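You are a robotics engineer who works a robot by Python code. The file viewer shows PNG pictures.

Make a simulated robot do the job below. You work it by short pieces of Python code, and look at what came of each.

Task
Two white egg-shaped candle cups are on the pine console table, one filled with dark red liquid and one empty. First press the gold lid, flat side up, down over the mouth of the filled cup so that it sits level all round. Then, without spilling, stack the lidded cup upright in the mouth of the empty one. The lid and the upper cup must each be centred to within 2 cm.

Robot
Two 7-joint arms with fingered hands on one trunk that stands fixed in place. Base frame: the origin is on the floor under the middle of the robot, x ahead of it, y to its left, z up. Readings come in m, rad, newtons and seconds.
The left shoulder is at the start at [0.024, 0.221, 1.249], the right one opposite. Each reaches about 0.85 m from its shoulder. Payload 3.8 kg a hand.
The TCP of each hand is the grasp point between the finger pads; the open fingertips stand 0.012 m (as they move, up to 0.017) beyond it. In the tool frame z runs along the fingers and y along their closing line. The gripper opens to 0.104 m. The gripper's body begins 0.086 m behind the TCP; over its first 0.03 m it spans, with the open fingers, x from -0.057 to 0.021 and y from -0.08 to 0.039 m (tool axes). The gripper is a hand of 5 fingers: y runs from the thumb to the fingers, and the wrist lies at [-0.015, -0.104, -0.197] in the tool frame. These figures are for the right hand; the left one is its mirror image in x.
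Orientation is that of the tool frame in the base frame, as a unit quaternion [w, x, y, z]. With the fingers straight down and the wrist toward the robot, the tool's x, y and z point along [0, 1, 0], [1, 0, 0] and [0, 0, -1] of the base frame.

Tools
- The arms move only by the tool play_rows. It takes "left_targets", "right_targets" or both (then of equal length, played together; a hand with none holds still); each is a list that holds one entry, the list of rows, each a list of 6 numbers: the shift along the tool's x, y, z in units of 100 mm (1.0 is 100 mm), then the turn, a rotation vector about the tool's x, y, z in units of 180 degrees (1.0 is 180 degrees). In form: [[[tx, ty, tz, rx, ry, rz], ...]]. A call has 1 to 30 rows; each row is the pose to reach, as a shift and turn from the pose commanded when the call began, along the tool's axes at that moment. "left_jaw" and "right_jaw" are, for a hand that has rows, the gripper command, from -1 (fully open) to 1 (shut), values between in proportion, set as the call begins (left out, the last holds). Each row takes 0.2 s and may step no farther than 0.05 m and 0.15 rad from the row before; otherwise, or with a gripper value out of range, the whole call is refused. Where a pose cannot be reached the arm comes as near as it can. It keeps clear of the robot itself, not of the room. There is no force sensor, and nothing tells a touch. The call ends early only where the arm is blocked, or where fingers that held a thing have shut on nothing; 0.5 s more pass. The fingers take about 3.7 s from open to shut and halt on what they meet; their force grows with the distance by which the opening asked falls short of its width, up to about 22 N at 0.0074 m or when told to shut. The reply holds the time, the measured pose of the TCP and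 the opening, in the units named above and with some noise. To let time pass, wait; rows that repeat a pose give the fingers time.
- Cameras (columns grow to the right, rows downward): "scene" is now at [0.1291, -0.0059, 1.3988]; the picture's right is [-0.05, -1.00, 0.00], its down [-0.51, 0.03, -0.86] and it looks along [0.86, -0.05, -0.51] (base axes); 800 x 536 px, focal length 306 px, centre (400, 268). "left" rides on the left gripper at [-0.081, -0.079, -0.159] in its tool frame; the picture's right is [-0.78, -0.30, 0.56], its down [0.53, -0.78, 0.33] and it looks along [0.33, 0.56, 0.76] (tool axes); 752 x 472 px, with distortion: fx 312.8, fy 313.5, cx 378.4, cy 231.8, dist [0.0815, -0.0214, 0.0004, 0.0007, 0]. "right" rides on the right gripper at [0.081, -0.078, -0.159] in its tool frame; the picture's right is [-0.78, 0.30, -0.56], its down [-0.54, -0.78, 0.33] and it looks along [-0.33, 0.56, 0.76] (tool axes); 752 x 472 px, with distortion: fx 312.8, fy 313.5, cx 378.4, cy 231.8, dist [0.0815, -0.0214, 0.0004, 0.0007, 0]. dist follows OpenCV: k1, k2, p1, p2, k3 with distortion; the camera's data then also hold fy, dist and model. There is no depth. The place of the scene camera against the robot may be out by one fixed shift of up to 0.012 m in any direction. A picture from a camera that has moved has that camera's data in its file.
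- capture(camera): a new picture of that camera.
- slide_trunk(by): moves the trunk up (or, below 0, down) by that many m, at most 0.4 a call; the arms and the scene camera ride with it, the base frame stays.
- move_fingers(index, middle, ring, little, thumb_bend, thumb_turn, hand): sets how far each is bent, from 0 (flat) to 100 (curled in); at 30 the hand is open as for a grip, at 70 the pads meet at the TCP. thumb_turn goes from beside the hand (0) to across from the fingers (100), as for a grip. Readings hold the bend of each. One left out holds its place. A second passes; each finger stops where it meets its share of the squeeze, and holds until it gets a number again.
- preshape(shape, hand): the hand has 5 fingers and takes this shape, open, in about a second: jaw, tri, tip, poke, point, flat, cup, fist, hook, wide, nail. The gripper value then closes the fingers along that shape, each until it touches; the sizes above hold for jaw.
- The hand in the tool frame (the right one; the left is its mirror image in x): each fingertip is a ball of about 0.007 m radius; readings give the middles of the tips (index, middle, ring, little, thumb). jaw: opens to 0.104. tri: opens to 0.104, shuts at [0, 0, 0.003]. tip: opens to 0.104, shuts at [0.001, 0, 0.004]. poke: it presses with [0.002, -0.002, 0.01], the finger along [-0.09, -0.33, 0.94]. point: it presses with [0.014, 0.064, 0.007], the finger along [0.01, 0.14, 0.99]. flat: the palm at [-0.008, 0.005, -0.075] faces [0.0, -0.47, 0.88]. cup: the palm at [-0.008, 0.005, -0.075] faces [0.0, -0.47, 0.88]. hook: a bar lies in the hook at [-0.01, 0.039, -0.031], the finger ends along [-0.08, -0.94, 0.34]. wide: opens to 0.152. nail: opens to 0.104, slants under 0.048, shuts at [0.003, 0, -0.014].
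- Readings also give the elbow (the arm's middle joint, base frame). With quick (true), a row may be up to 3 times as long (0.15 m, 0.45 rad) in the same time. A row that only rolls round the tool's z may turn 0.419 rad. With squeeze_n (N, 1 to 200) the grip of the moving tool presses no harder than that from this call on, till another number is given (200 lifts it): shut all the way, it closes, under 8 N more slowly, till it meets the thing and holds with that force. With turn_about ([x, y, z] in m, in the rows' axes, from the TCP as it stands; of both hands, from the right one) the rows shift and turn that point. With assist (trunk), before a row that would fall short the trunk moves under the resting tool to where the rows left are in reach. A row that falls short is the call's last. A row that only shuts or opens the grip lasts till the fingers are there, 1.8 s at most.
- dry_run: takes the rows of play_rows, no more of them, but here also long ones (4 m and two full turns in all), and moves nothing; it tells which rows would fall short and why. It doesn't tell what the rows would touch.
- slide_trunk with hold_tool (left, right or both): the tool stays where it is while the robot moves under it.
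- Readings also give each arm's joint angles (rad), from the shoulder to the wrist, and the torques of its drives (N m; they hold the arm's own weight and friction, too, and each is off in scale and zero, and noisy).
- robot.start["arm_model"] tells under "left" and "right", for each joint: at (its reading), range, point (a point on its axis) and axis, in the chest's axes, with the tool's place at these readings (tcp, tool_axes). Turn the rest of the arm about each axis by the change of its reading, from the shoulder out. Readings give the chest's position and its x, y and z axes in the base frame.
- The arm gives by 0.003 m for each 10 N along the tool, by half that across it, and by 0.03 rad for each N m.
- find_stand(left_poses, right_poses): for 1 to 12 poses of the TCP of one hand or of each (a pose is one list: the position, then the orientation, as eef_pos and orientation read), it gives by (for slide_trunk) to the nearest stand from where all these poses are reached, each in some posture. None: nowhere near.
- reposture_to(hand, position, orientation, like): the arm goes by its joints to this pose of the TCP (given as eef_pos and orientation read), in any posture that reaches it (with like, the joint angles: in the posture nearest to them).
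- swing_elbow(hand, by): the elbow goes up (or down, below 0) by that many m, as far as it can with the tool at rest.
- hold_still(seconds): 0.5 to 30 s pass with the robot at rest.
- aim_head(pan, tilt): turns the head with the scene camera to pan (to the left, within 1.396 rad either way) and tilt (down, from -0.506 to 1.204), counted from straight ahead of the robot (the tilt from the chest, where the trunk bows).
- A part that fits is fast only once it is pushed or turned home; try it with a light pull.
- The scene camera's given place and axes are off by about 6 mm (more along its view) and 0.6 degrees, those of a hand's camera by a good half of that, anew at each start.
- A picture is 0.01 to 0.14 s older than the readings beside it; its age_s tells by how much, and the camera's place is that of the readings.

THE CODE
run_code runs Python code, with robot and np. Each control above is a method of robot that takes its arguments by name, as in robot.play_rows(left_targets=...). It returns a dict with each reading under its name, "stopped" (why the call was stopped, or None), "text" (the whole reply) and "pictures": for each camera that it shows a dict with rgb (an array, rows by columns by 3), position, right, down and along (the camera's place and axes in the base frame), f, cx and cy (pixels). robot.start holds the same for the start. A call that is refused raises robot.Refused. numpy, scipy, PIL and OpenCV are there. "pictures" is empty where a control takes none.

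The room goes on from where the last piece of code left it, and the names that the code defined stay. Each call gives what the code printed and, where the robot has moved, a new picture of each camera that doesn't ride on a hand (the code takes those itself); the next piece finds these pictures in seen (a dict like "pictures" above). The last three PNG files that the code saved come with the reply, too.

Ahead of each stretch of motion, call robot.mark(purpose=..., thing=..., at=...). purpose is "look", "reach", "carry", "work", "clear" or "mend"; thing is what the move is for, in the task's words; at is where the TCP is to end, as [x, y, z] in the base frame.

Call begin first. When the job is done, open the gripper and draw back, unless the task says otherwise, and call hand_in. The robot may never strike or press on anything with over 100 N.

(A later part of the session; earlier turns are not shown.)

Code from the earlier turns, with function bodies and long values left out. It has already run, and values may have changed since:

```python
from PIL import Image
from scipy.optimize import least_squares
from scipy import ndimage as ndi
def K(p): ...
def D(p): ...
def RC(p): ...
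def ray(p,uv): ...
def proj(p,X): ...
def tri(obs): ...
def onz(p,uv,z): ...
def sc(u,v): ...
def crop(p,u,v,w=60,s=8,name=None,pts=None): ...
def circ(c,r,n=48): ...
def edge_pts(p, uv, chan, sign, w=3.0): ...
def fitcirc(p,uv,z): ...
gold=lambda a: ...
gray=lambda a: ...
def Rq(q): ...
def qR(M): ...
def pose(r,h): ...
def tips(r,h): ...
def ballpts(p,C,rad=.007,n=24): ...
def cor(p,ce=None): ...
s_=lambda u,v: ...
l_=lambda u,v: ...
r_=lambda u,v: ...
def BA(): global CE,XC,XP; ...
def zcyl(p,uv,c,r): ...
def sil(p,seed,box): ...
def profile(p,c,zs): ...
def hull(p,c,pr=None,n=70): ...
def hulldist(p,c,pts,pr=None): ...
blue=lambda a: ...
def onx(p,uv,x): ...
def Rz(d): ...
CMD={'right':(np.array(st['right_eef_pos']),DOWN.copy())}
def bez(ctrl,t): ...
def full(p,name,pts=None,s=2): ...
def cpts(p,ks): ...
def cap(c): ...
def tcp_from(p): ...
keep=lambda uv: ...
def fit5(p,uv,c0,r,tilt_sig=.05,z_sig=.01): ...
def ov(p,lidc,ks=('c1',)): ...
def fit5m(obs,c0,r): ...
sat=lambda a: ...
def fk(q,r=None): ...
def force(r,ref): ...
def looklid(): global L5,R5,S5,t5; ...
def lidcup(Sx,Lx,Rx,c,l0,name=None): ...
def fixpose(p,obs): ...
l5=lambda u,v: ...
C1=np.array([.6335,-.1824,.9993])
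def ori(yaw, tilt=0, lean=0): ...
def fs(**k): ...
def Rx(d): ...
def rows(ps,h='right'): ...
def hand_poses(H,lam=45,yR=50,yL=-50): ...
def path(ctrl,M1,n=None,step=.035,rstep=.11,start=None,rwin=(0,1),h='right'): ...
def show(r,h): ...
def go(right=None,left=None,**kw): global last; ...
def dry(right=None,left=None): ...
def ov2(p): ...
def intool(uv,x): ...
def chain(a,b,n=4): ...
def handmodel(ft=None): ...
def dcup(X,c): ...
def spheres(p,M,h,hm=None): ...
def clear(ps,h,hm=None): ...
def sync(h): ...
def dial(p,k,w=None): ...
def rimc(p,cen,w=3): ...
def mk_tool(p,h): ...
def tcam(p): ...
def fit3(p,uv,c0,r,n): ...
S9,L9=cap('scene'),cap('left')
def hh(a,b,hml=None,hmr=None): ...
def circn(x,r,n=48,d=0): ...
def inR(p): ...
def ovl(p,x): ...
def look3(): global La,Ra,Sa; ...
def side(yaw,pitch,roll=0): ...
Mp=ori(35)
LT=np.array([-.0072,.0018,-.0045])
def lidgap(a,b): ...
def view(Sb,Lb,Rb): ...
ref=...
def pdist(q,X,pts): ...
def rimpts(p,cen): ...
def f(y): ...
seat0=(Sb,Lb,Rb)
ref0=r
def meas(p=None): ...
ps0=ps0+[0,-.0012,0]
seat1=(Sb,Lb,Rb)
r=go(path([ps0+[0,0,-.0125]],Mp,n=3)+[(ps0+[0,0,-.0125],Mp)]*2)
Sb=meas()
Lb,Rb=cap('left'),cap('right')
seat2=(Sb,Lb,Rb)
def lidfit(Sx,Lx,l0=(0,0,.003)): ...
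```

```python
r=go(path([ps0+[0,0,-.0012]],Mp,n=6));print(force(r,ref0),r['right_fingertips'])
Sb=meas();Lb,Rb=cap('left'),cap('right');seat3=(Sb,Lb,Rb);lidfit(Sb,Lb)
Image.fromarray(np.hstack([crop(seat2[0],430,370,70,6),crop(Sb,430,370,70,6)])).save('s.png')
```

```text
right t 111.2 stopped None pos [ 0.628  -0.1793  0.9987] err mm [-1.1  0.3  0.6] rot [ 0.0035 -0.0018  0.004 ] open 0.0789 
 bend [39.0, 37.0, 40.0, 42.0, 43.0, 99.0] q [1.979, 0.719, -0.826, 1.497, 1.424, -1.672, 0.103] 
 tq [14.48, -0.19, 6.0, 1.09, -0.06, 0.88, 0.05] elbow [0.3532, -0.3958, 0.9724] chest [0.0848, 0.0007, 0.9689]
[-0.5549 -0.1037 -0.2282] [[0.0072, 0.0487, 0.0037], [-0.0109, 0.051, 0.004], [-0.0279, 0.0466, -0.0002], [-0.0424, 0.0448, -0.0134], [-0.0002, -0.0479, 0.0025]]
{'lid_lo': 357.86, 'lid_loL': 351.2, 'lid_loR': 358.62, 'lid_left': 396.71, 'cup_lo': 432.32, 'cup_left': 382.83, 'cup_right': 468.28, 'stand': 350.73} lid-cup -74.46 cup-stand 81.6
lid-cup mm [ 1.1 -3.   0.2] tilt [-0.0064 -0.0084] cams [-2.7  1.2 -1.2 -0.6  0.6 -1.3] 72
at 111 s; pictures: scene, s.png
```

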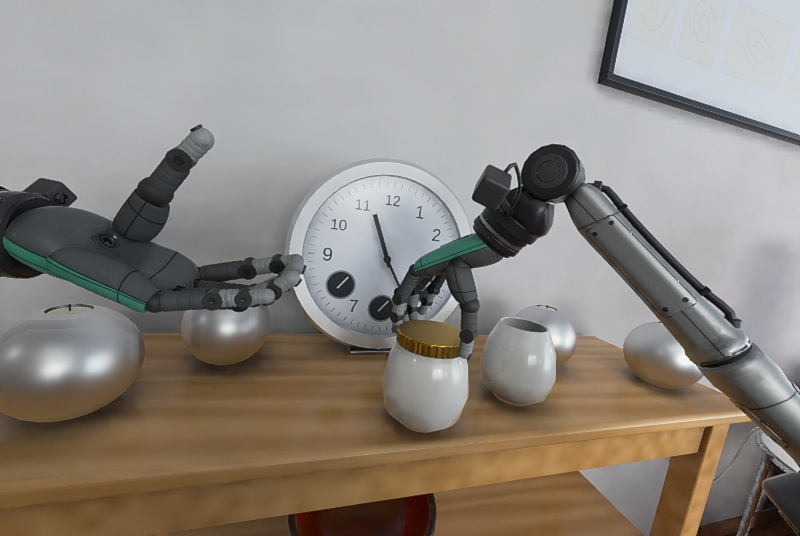

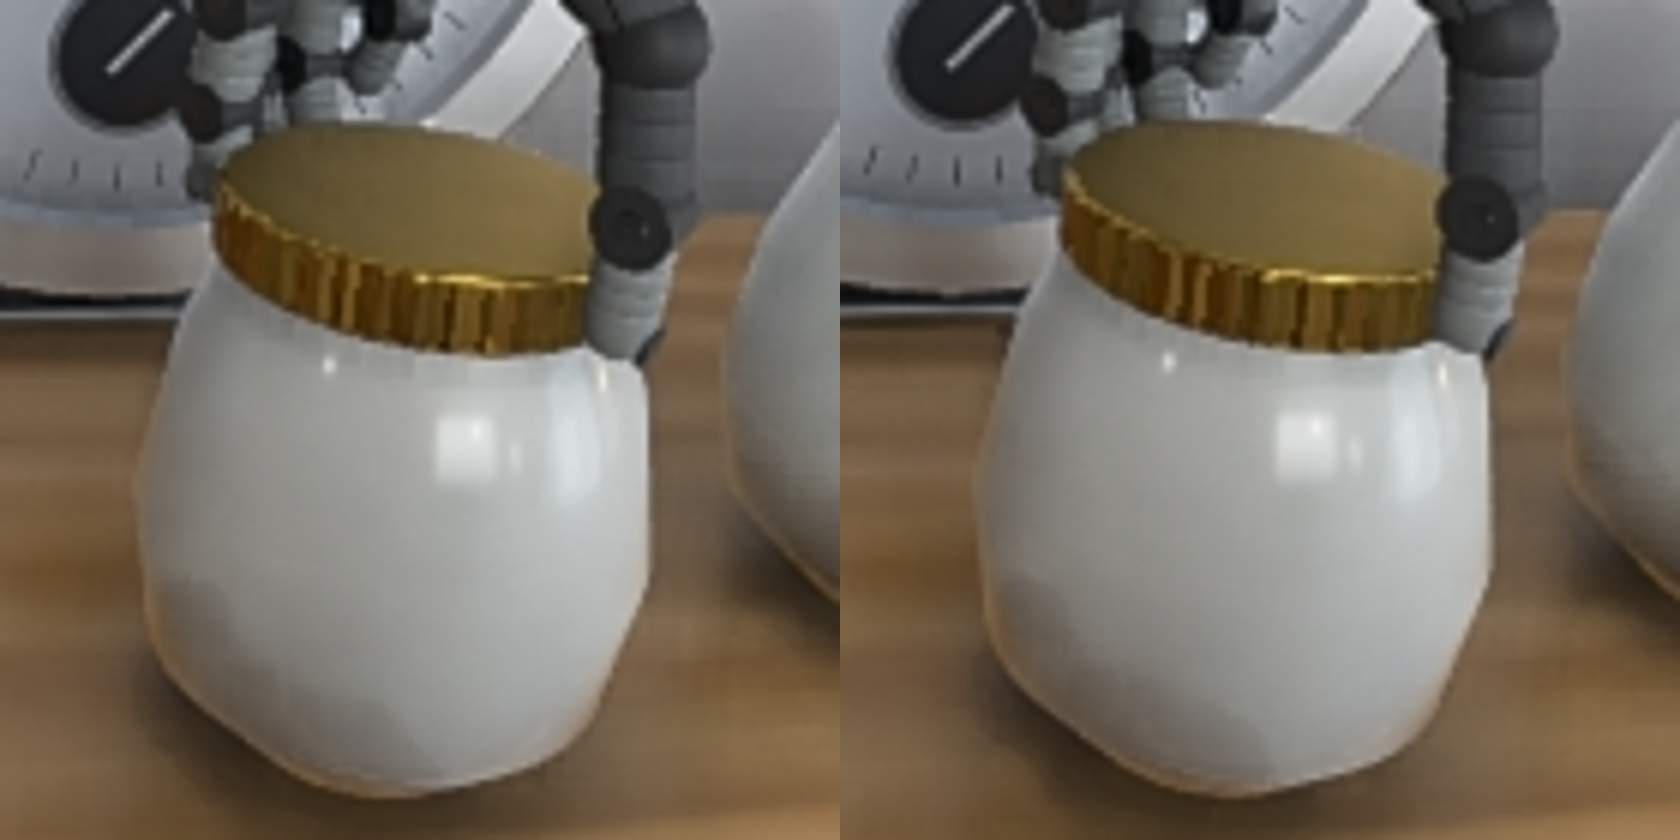

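```python
print('plate',zcyl(cor(S9),np.array([(620,816),(600,918)])/10+[255,320],np.array([.7035,-.0515]),.045))
ps1=ps0+[.0004,.0013,0]
robot.mark(purpose='work',thing='gold lid',at=(ps1-[0,0,.002]).tolist())
r=go([(ps1+[0,0,-.0012],Mp),(ps1+[0,0,-.0025],Mp),(ps1+[0,0,-.0037],Mp)]);print(force(r,ref0))
Sb=meas()
r=go([CMD['right']]*2,right_jaw=-1);print(force(r,ref0),r['right_fingertips'])
Sb=meas();Lb,Rb=cap('left'),cap('right');seat4=(Sb,Lb,Rb);lidfit(Sb,Lb);view(Sb,Lb,Rb)
```

```text
plate [0.8964 0.8823]
right t 112.1 stopped None pos [ 0.629  -0.1769  0.9988] err mm [-0.5  1.4  3.2] rot [ 0.0035 -0.0018  0.004 ] open 0.0789 
 bend [39.0, 37.0, 40.0, 42.0, 43.0, 99.0] q [1.979, 0.714, -0.829, 1.496, 1.421, -1.669, 0.105] 
 tq [12.07, -0.33, 4.54, 1.88, -0.02, 0.72, 0.04] elbow [0.3574, -0.397, 0.9747] chest [0.0844, 0.0006, 0.9691]
[-0.1429  1.1983 -4.1273]
{'lid_lo': 358.02, 'lid_loL': 352.06, 'lid_loR': 358.33, 'lid_left': 395.15, 'cup_lo': 432.41, 'cup_left': 382.57, 'cup_right': 468.07, 'stand': 350.93} lid-cup -74.39 cup-stand 81.48
right t 114.1 stopped None pos [ 0.63   -0.1775  0.9954] err mm [ 0.5  0.8 -0.2] rot [ 0.0035 -0.0018  0.004 ] open 0.0972 
 bend [31.0, 30.0, 30.0, 33.0, 34.0, 97.0] q [1.974, 0.717, -0.829, 1.499, 1.421, -1.667, 0.105] 
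 tq [14.97, -0.07, 5.95, 1.36, -0.11, 0.93, 0.05] elbow [0.3555, -0.3949, 0.9736] chest [0.0848, 0.0007, 0.969]
[-0.4731 -0.066   0.066 ] [[0.0061, 0.0567, 0.0024], [-0.0107, 0.0588, 0.0036], [-0.0264, 0.0593, 0.0005], [-0.042, 0.0545, -0.0187], [0.0008, -0.0599, 0.0018]]
{'lid_lo': 357.82, 'lid_loL': 351.66, 'lid_loR': 358.14, 'lid_left': 395.28, 'cup_lo': 432.38, 'cup_left': 383.15, 'cup_right': 468.35, 'stand': 350.77} lid-cup -74.55 cup-stand 81.61
lid-cup mm [ 2.2 -1.   0.3] tilt [-0.0023 -0.0055] cams [-2.8  1.3 -1.3 -0.3  0.6 -2.1] 63
at 117 s; pictures: scene, a.png, s.png
```

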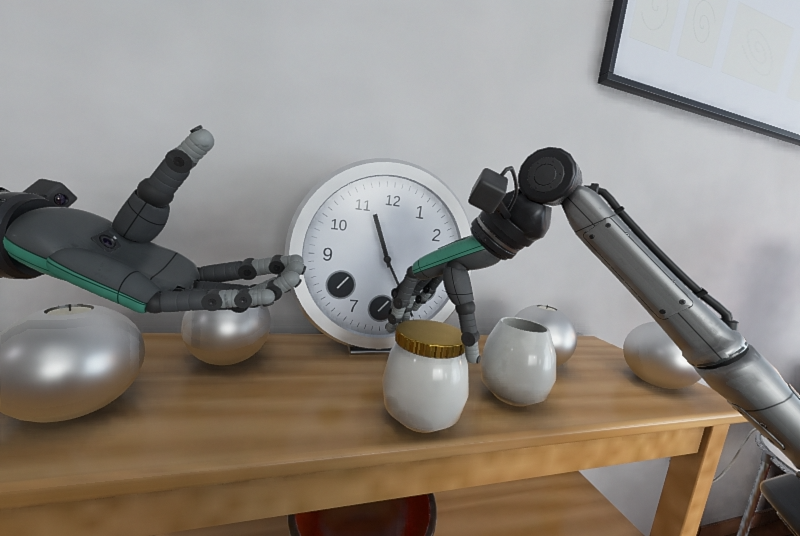

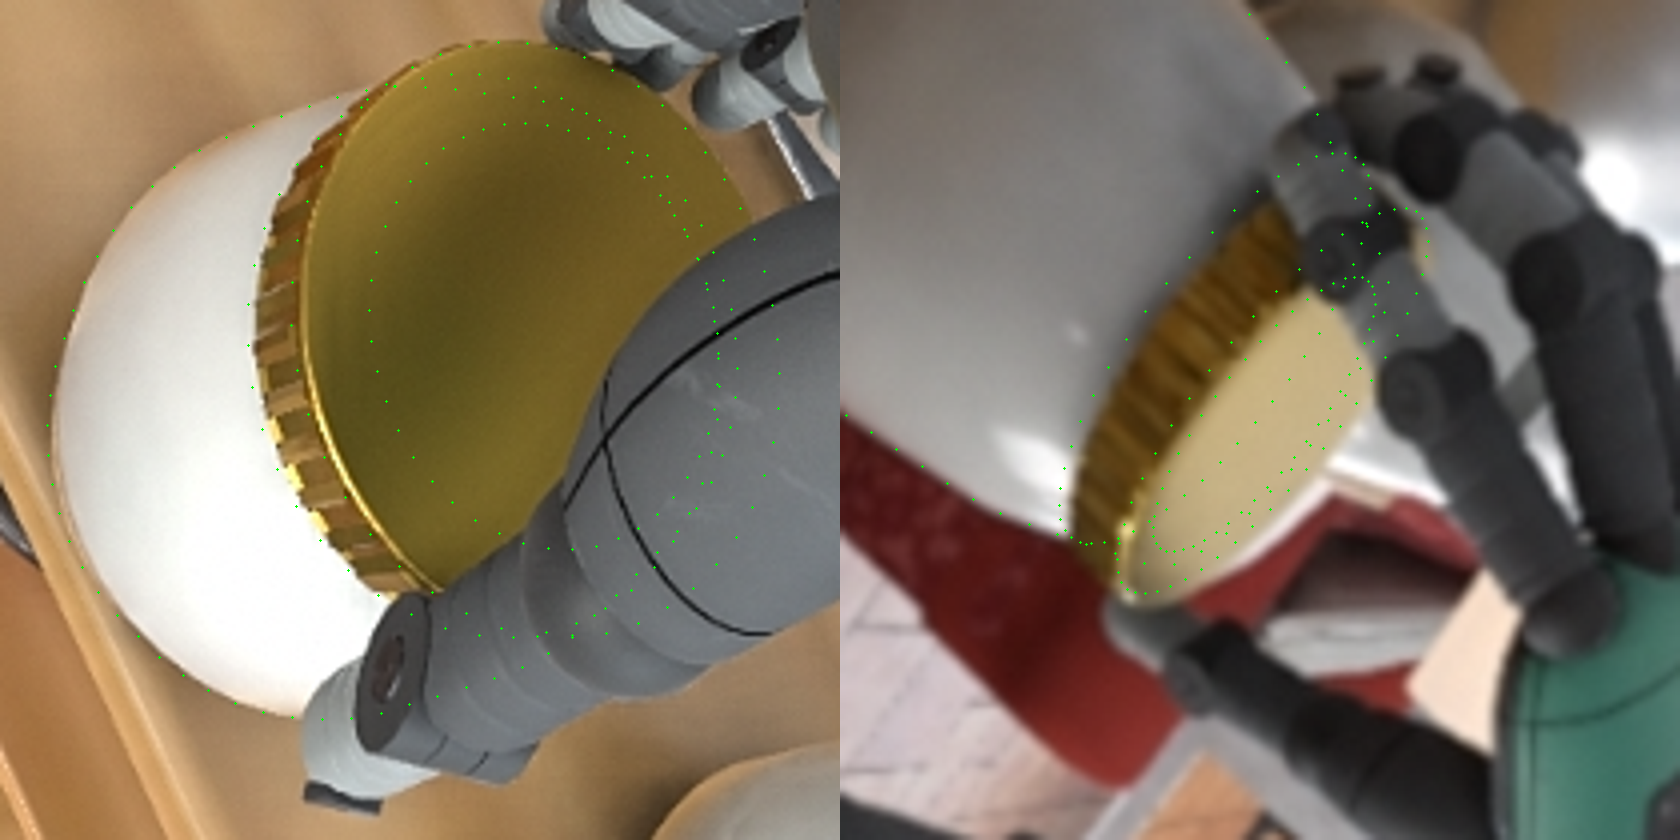

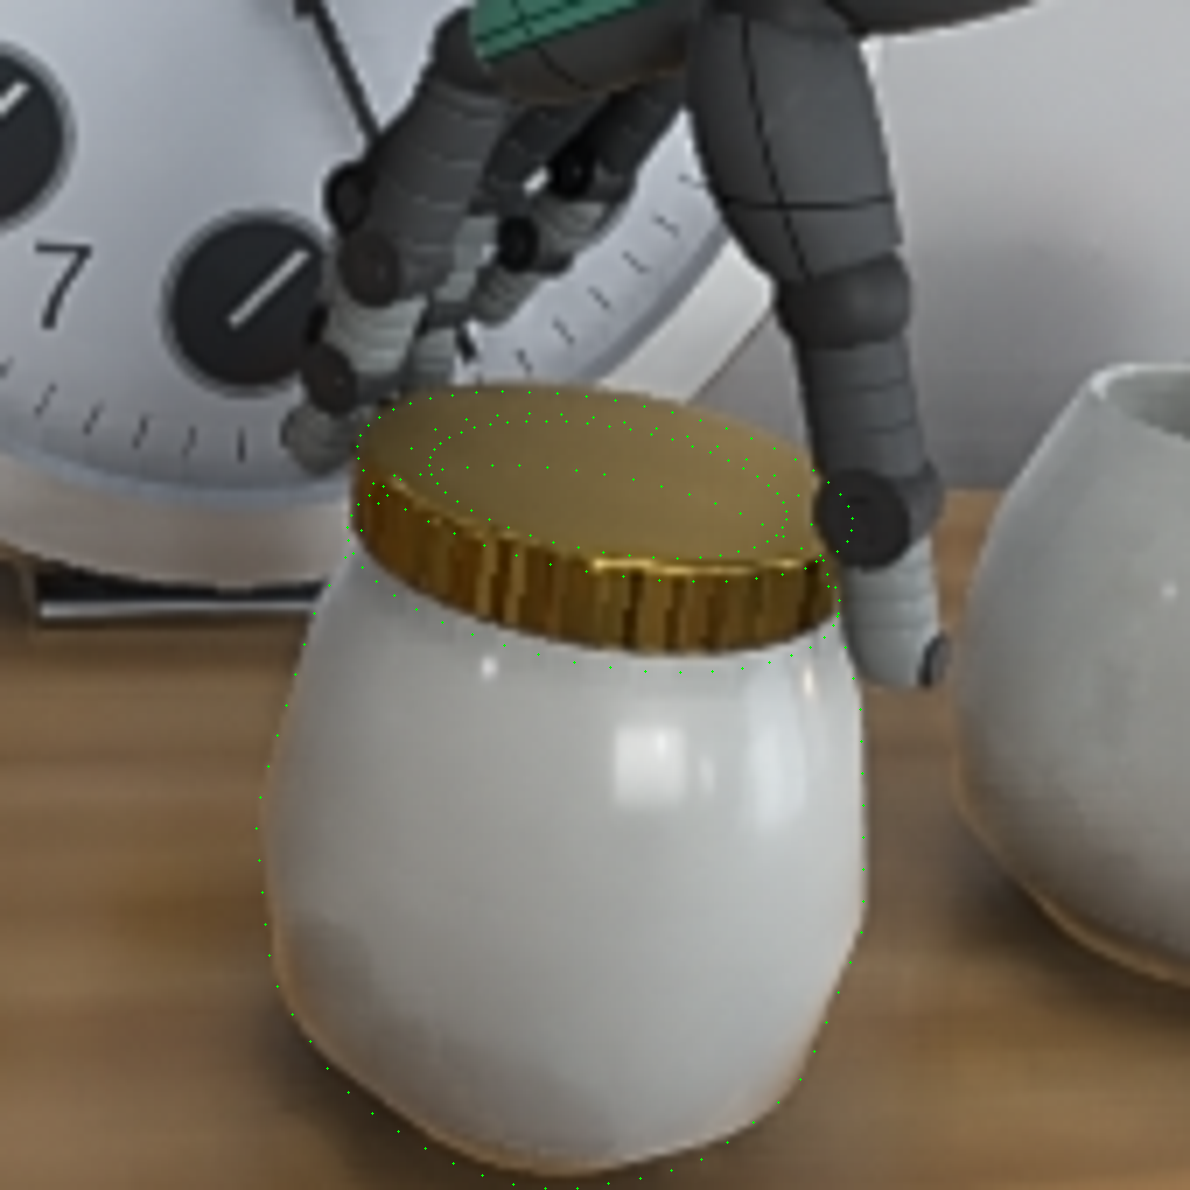

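```python
pc=np.array([*C1[:2],1.0125])-Mp@[-.002,.003,0]+[0,-.0008,0]
robot.mark(purpose='work',thing='gold lid',at=pc.tolist())
p0=CMD['right'][0]
r=go(path([p0+[0,0,.028],pc+[0,0,.014]],Mp,n=5))
r=go([CMD['right']]*10,right_jaw=1);print(r['right_fingertips']);ref1=r
Sb=meas();crop(Sb,430,340,85,7,'s.png');
```

```text
right t 119.2 stopped None pos [ 0.6283 -0.181   1.0258] err mm [-1.6  2.3 -0.7] rot [ 0.0035 -0.0018  0.004 ] open 0.0972 
 bend [31.0, 30.0, 30.0, 31.0, 34.0, 97.0] q [2.046, 0.677, -0.819, 1.415, 1.424, -1.719, 0.079] 
 tq [14.87, -0.34, 5.5, 1.44, -0.06, 0.85, 0.07] elbow [0.3571, -0.3845, 0.9912] chest [0.0848, 0.0007, 0.969]
right t 127.6 stopped None pos [ 0.6283 -0.1811  1.0253] err mm [-1.6  2.2 -1.2] rot [ 0.0035 -0.0018  0.004 ] open 0.0031 
 bend [59.0, 71.0, 71.0, 58.0, 71.0, 100.0] q [2.044, 0.677, -0.819, 1.417, 1.424, -1.719, 0.079] 
 tq [14.91, -0.34, 5.77, 1.5, -0.12, 0.89, 0.03] elbow [0.3571, -0.3845, 0.9912] chest [0.0848, 0.0007, 0.969]
[[0.006, 0.0209, 0.0041], [-0.0113, 0.0041, 0.004], [-0.0277, 0.003, -0.0003], [-0.043, 0.0254, -0.0122], [-0.0006, -0.0057, 0.0029]]
{'lid_lo': 357.81, 'lid_loL': 351.66, 'lid_loR': 358.14, 'lid_left': 395.23, 'cup_lo': 432.37, 'cup_left': 383.22, 'cup_right': 468.34, 'stand': 350.83} lid-cup -74.56 cup-stand 81.55
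at 128 s; pictures: scene, s.png
```

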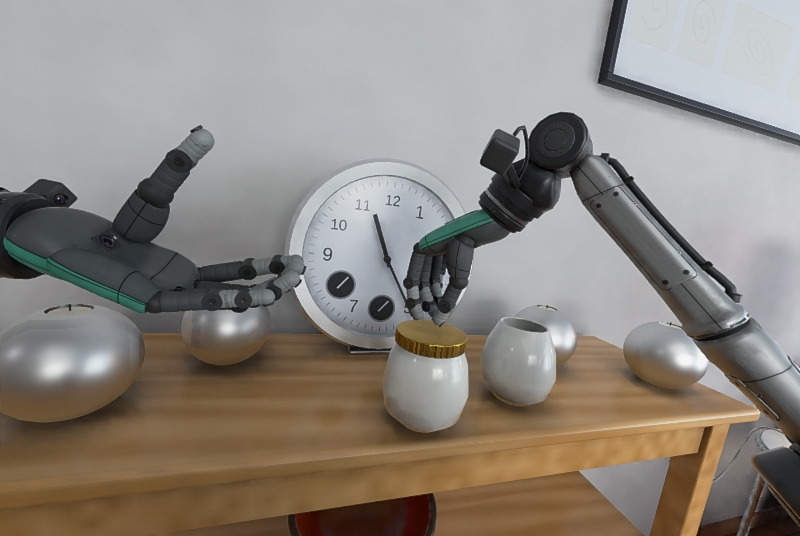

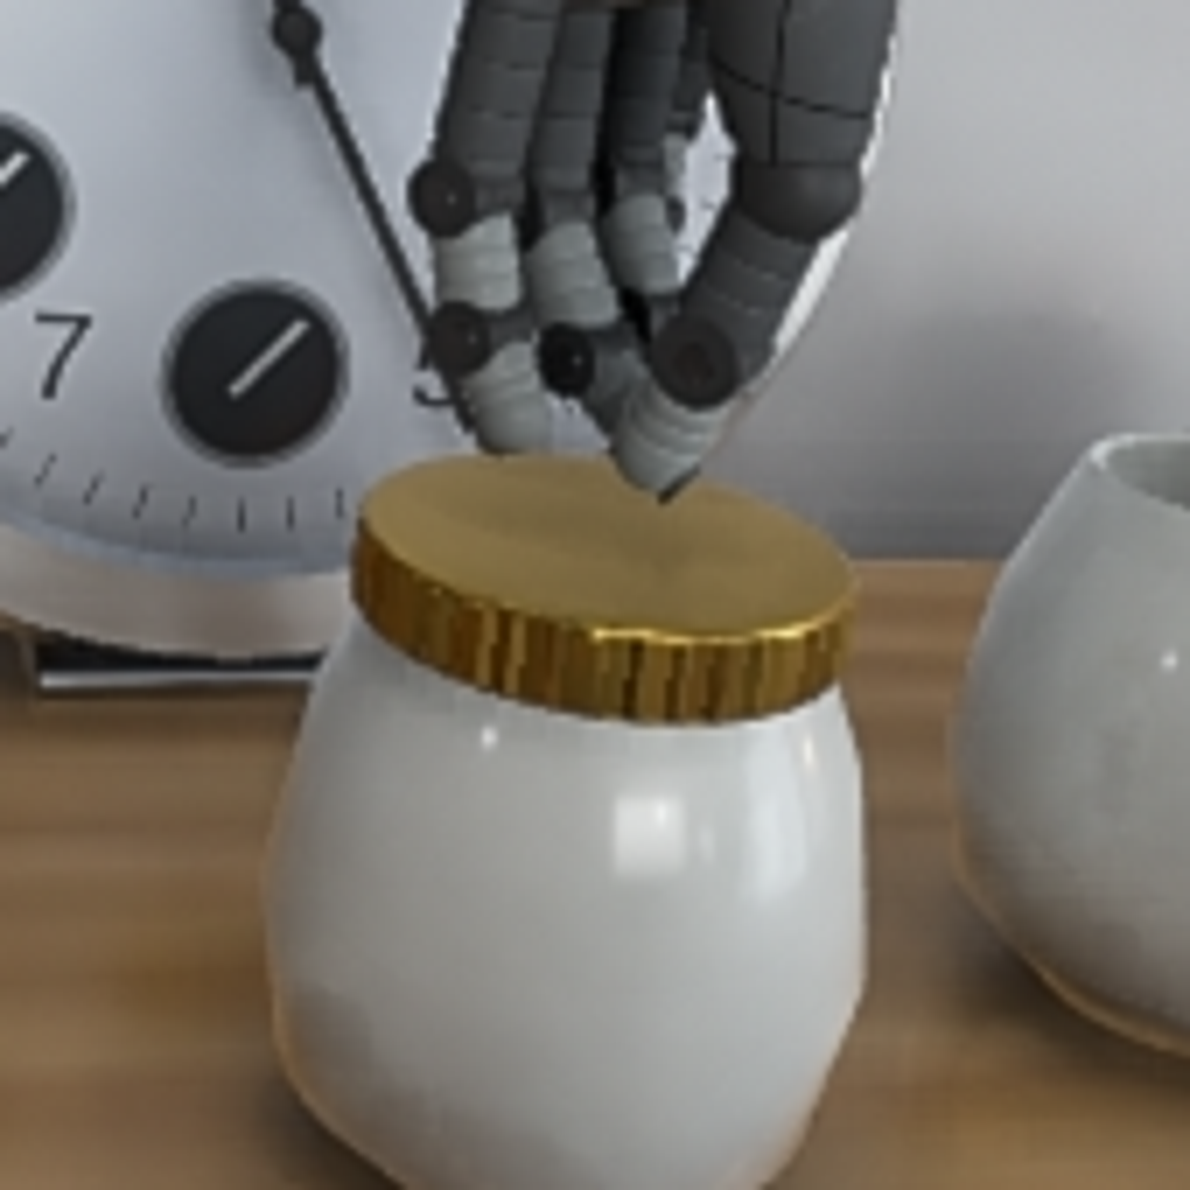

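```python
pc=pc+[-.0005,-.002,0]
r=go(path([pc+[0,0,.004],pc+[0,0,-.017]],Mp,n=9));print(force(r,ref1),r['right_fingertips'])
Sb=meas();crop(Sb,430,360,85,7,'s.png');
```

```text
right t 129.9 stopped None pos [ 0.6273 -0.1829  1.0126] err mm [-2.1  2.4 17.1] rot [ 0.0166 -0.0244  0.0058] open 0.0 
 bend [71.0, 72.0, 71.0, 71.0, 72.0, 100.0] q [1.99, 0.712, -0.803, 1.477, 1.419, -1.677, 0.089] 
 tq [-0.44, -0.05, -5.03, 0.52, 0.48, -3.18, -0.3] elbow [0.3563, -0.3967, 0.9797] chest [0.0807, 0.0009, 0.9676]
[ -4.3479  -0.6734 -30.4938] [[0.0068, 0.0045, 0.0025], [-0.0109, 0.0009, 0.0032], [-0.0277, 0.003, -0.0003], [-0.0437, 0.0067, -0.0113], [-0.0015, 0.0016, 0.0]]
{'lid_lo': 359.31, 'lid_loL': 353.27, 'lid_loR': 359.48, 'lid_left': 395.26, 'cup_lo': 433.26, 'cup_left': 383.06, 'cup_right': 467.71, 'stand': 351.99} lid-cup -73.94 cup-stand 81.26
at 130 s; pictures: scene, s.png
```

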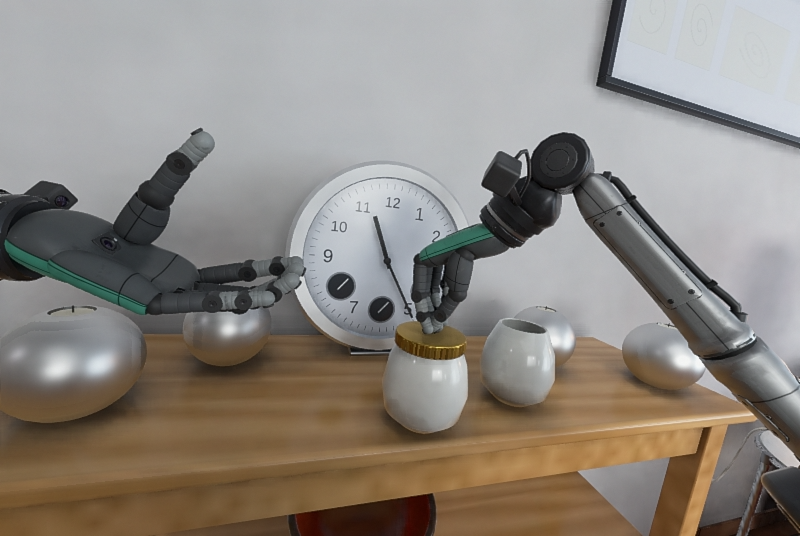

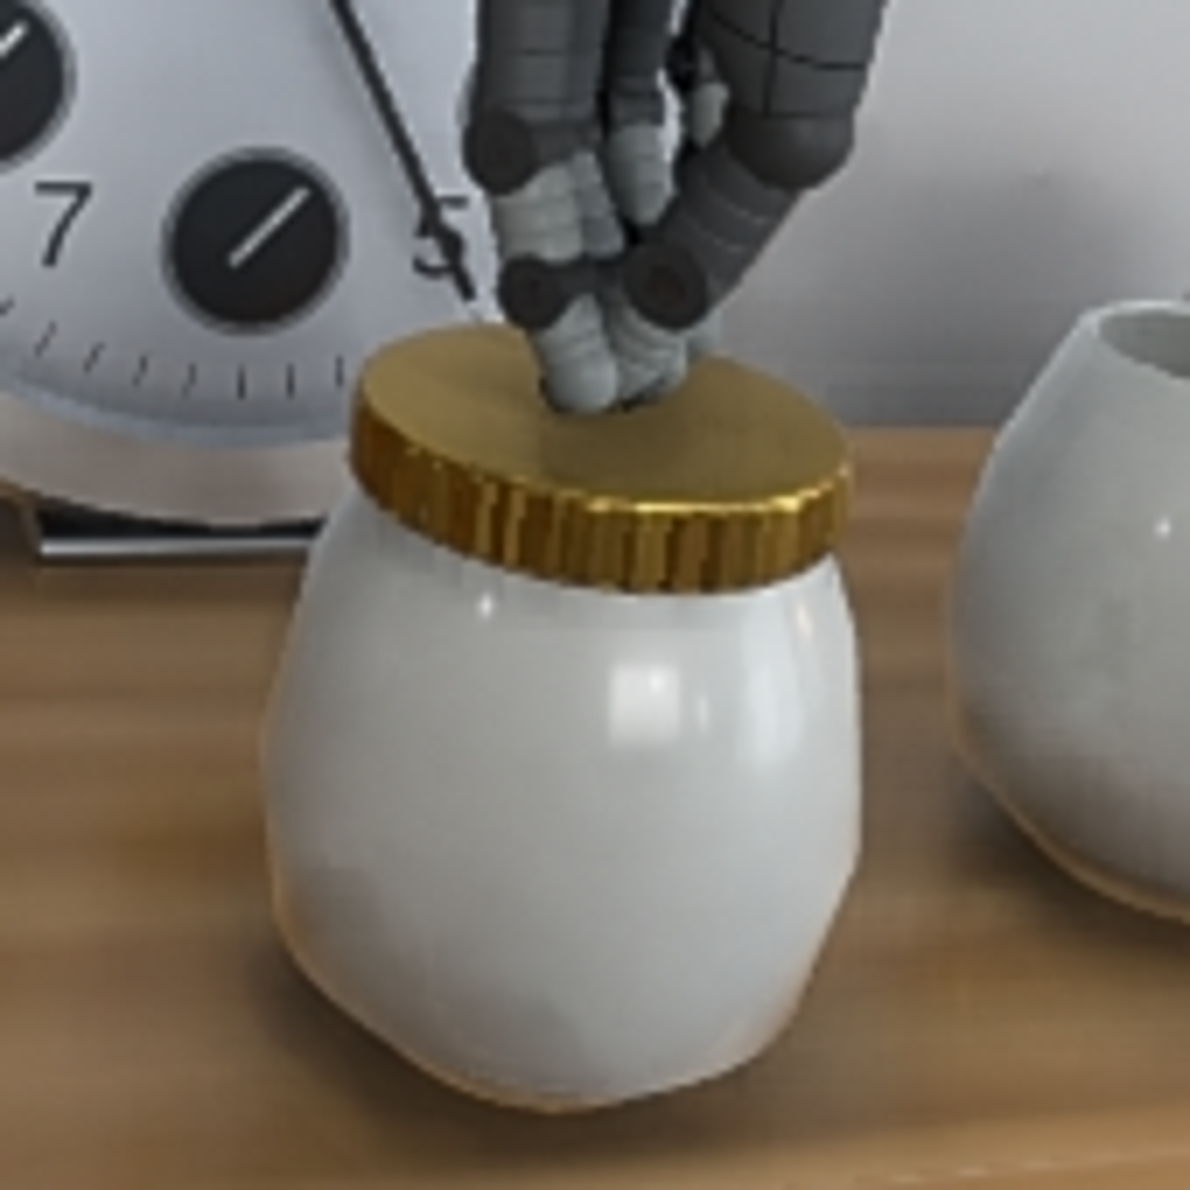

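```python
pp=pc+[.0008,-.0003,-.0255]
r=go(path([pp],Mp,n=4)+[(pp,Mp)]*2);print(force(r,ref1),r['right_fingertips'])
Sb=meas();Lb=cap('left');u,v=proj(cor(Lb),C1)[0]
Image.fromarray(np.hstack([crop(Sb,430,370,70,6),crop(Lb,u,v-15,60,7)])).save('s.png');lidfit(Sb,Lb)
```

```text
right t 131.6 stopped None pos [ 0.6263 -0.1813  1.0121] err mm [-3.9  4.3 25.1] rot [ 0.0201 -0.0307  0.0013] open 0.0 
 bend [72.0, 72.0, 71.0, 71.0, 73.0, 100.0] q [1.979, 0.717, -0.799, 1.489, 1.417, -1.669, 0.094] 
 tq [-6.45, 2.23, -9.31, -0.43, -0.51, -4.69, -0.59] elbow [0.3555, -0.3965, 0.9773] chest [0.0803, 0.0025, 0.9692]
[ -2.3464  -4.512  -42.006 ] [[0.0052, 0.0004, 0.001], [-0.012, 0.0004, 0.0005], [-0.0277, 0.003, -0.0003], [-0.0437, 0.0067, -0.0113], [-0.0014, 0.0045, -0.0008]]
{'lid_lo': 359.72, 'lid_loL': 353.28, 'lid_loR': 359.93, 'lid_left': 396.18, 'cup_lo': 433.35, 'cup_left': 383.74, 'cup_right': 467.99, 'stand': 352.22} lid-cup -73.63 cup-stand 81.13
lid-cup mm [ 2.3 -1.3 -0.8] tilt [-0.0098 -0.027 ] cams [-1.9  1.1 -1.2  1.3 -0.1 -0.4] 92
at 132 s; pictures: scene, s.png
```

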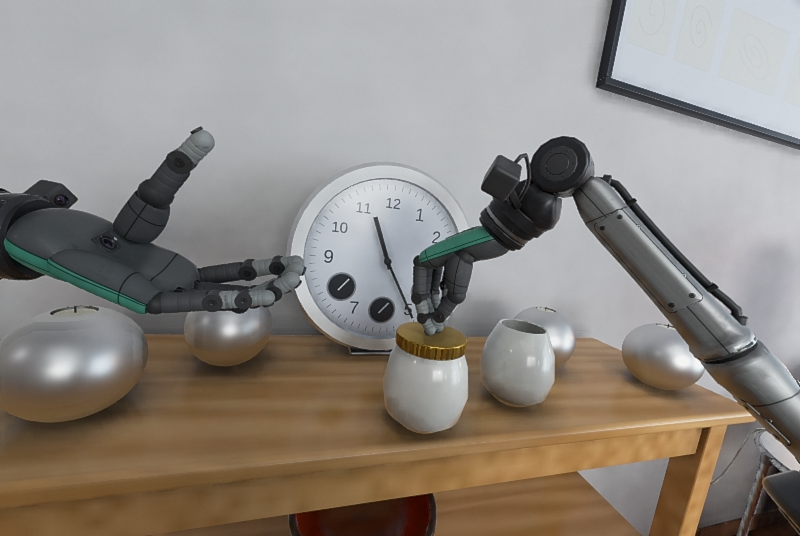

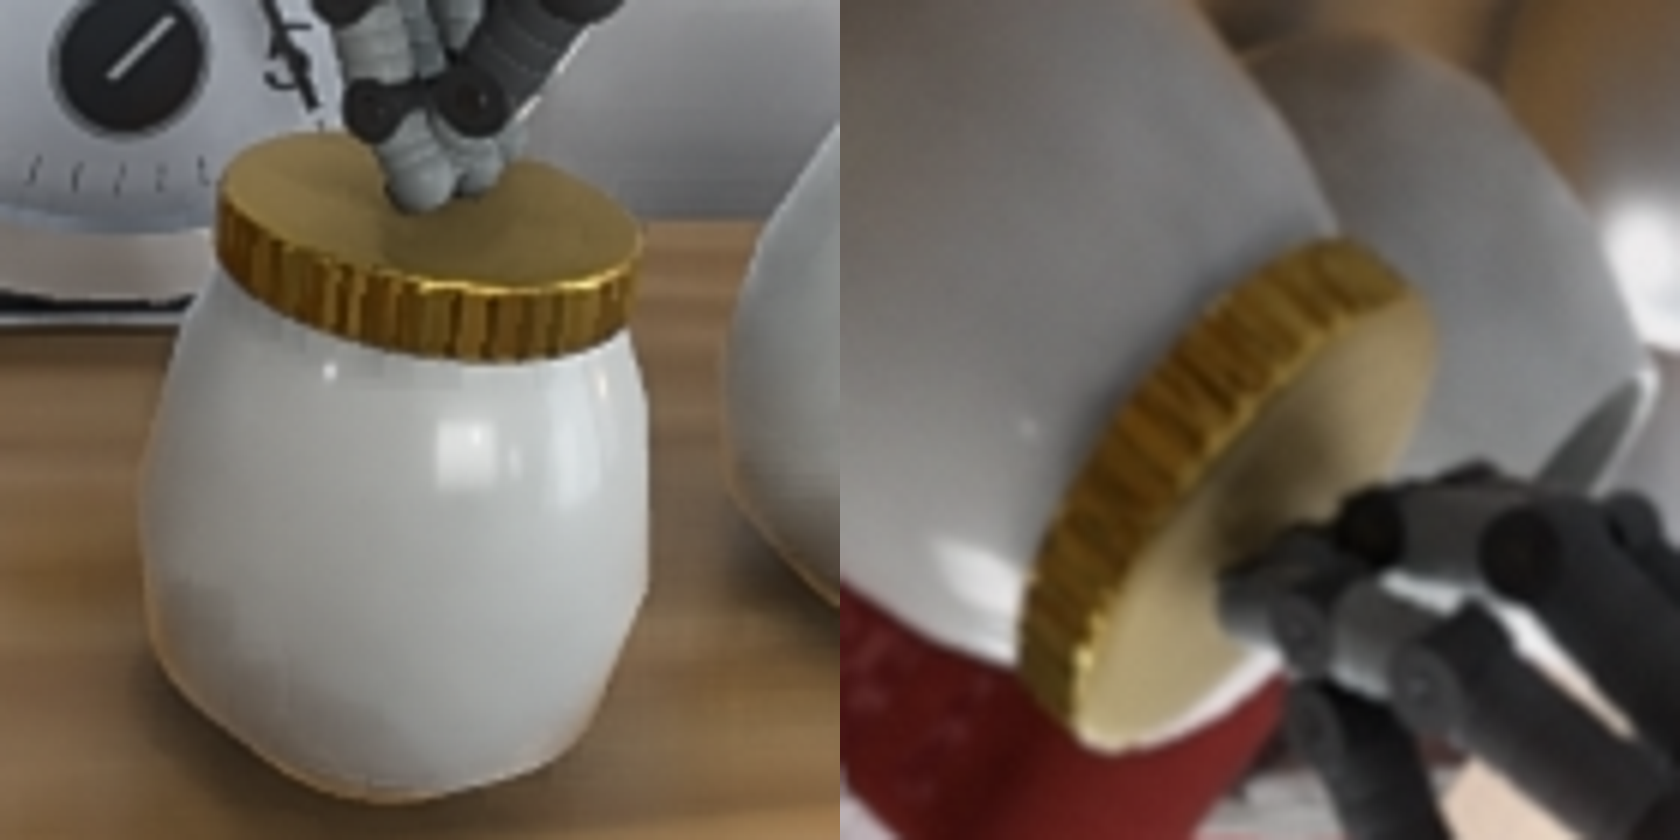

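```python
robot.mark(purpose='work',thing='gold lid',at=(ps1-[0,0,.002]).tolist())
r=go(path([pc+[-.001,.001,0],pc+[0,.001,.013]],Mp,n=8))
Sb=meas();Lb=cap('left');u,v=proj(cor(Lb),C1)[0]
Image.fromarray(np.hstack([crop(Sb,430,370,70,6),crop(Lb,u,v-15,60,7)])).save('s.png');lidfit(Sb,Lb);seat5=(Sb,Lb)
```

```text
right t 134.6 stopped None pos [ 0.6295 -0.1836  1.0251] err mm [ 0.1  0.7 -0.4] rot [ 0.0035 -0.0018  0.0022] open 0.0 
 bend [73.0, 71.0, 71.0, 71.0, 76.0, 100.0] q [2.061, 0.682, -0.834, 1.41, 1.435, -1.714, 0.08] 
 tq [14.87, -0.25, 5.79, 1.5, -0.05, 0.99, 0.06] elbow [0.3573, -0.3885, 0.994] chest [0.0853, -0.001, 0.9669]
{'lid_lo': 355.83, 'lid_loL': 349.31, 'lid_loR': 356.42, 'lid_left': 395.8, 'cup_lo': 430.74, 'cup_left': 383.23, 'cup_right': 469.21, 'stand': 348.83} lid-cup -74.91 cup-stand 81.91
lid-cup mm [ 1.1 -0.8  0.5] tilt [ 0.003  -0.0046] cams [-1.7  0.9 -1.5  2.5  0.9 -2.1] 64
at 135 s; pictures: scene, s.png
```

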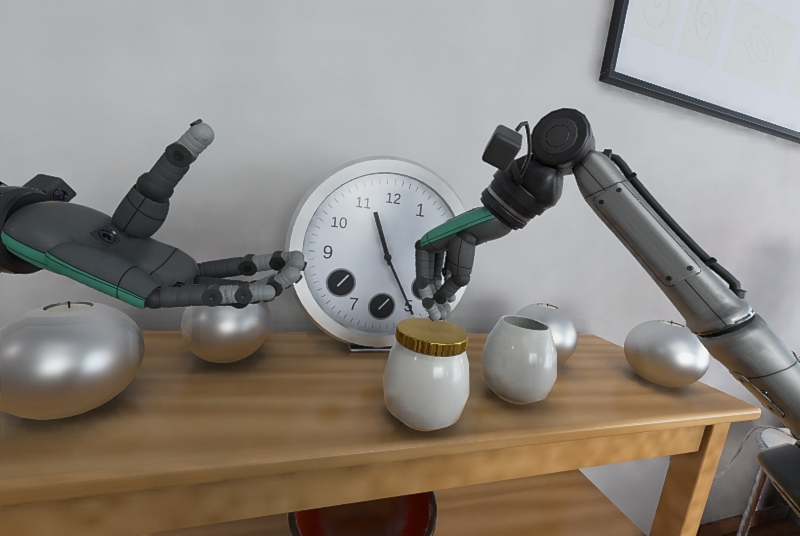

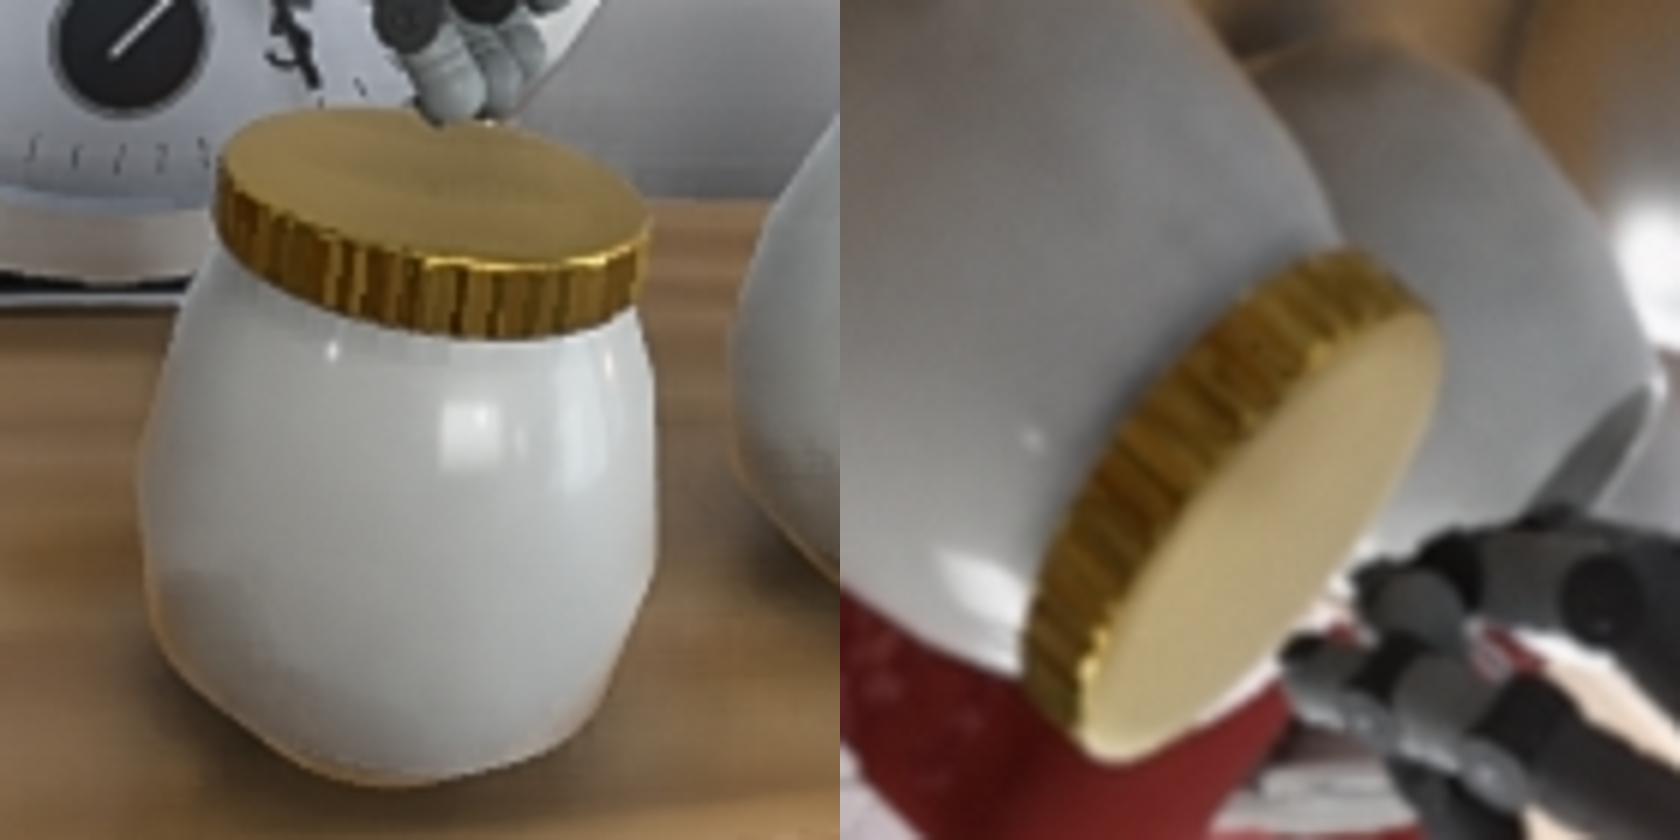

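```python
pt=ps1+[-.0003,-.0003,-.0025]
r=go(path([pt+[0,0,.029]],Mp,n=20),right_jaw=-1);print(r['right_fingertips'])
ft=np.array(r['right_fingertips'])
if not(ft[:3,1].min()>.054 and ft[4,1]<-.056):
    r=go([CMD['right']]*3);ft=np.array(r['right_fingertips']);print(ft)
def lid_in_tool(Rb):
    y=LT.copy()
    for w in (5,2):
        rT=edge_pts(Rb,proj(tcam(Rb),circ(y,.0445,60)),gold,-1,w);rT=rT[((rT[:,0]<368)&(rT[:,1]<350))|((rT[:,0]>398)&(rT[:,1]<264))]
        y=fit3(tcam(Rb),rT,LT,.0445,[0,0,1])
    return y
if ft[:3,1].min()>.054 and ft[4,1]<-.056:
    r=go(path([pt],Mp,n=5));ref2=r
    Sb=meas();Lb,Rb=cap('left'),cap('right');view(Sb,Lb,Rb);print(lid_in_tool(Rb),lid_in_tool(seat0[2]))
```

```text
right t 141.1 stopped None pos [ 0.6295 -0.179   1.0257] err mm [ 0.3 -0.4 -0.1] rot [ 0.0035 -0.0018  0.0022] open 0.1016 
 bend [31.0, 30.0, 30.0, 33.0, 30.0, 97.0] q [2.063, 0.674, -0.834, 1.414, 1.431, -1.714, 0.091] 
 tq [14.93, -0.84, 5.76, 1.28, -0.07, 0.93, 0.02] elbow [0.3591, -0.3877, 0.9916] chest [0.0852, -0.001, 0.9669]
[[0.0057, 0.0583, 0.0034], [-0.0104, 0.0589, 0.0039], [-0.0271, 0.0594, -0.0002], [-0.0424, 0.0536, -0.0186], [-0.0002, -0.0594, 0.0018]]
right t 142.5 stopped None pos [ 0.6297 -0.1775  0.9996] err mm [0.5 1.1 2.8] rot [ 0.0035 -0.0018  0.0022] open 0.1016 
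 bend [31.0, 30.0, 30.0, 33.0, 30.0, 97.0] q [1.99, 0.716, -0.831, 1.491, 1.424, -1.674, 0.106] 
 tq [14.65, 0.45, 6.11, 1.66, -0.14, 1.08, -0.01] elbow [0.355, -0.3992, 0.9729] chest [0.0852, -0.001, 0.9669]
{'lid_lo': 355.84, 'lid_loL': 349.35, 'lid_loR': 356.45, 'lid_left': 395.78, 'cup_lo': 430.74, 'cup_left': 383.25, 'cup_right': 469.22, 'stand': 348.89} lid-cup -74.9 cup-stand 81.86
[-0.0053  0.0006 -0.0049] [-0.0074  0.0021 -0.0033]
at 142 s; pictures: scene, a.png, s.png
```

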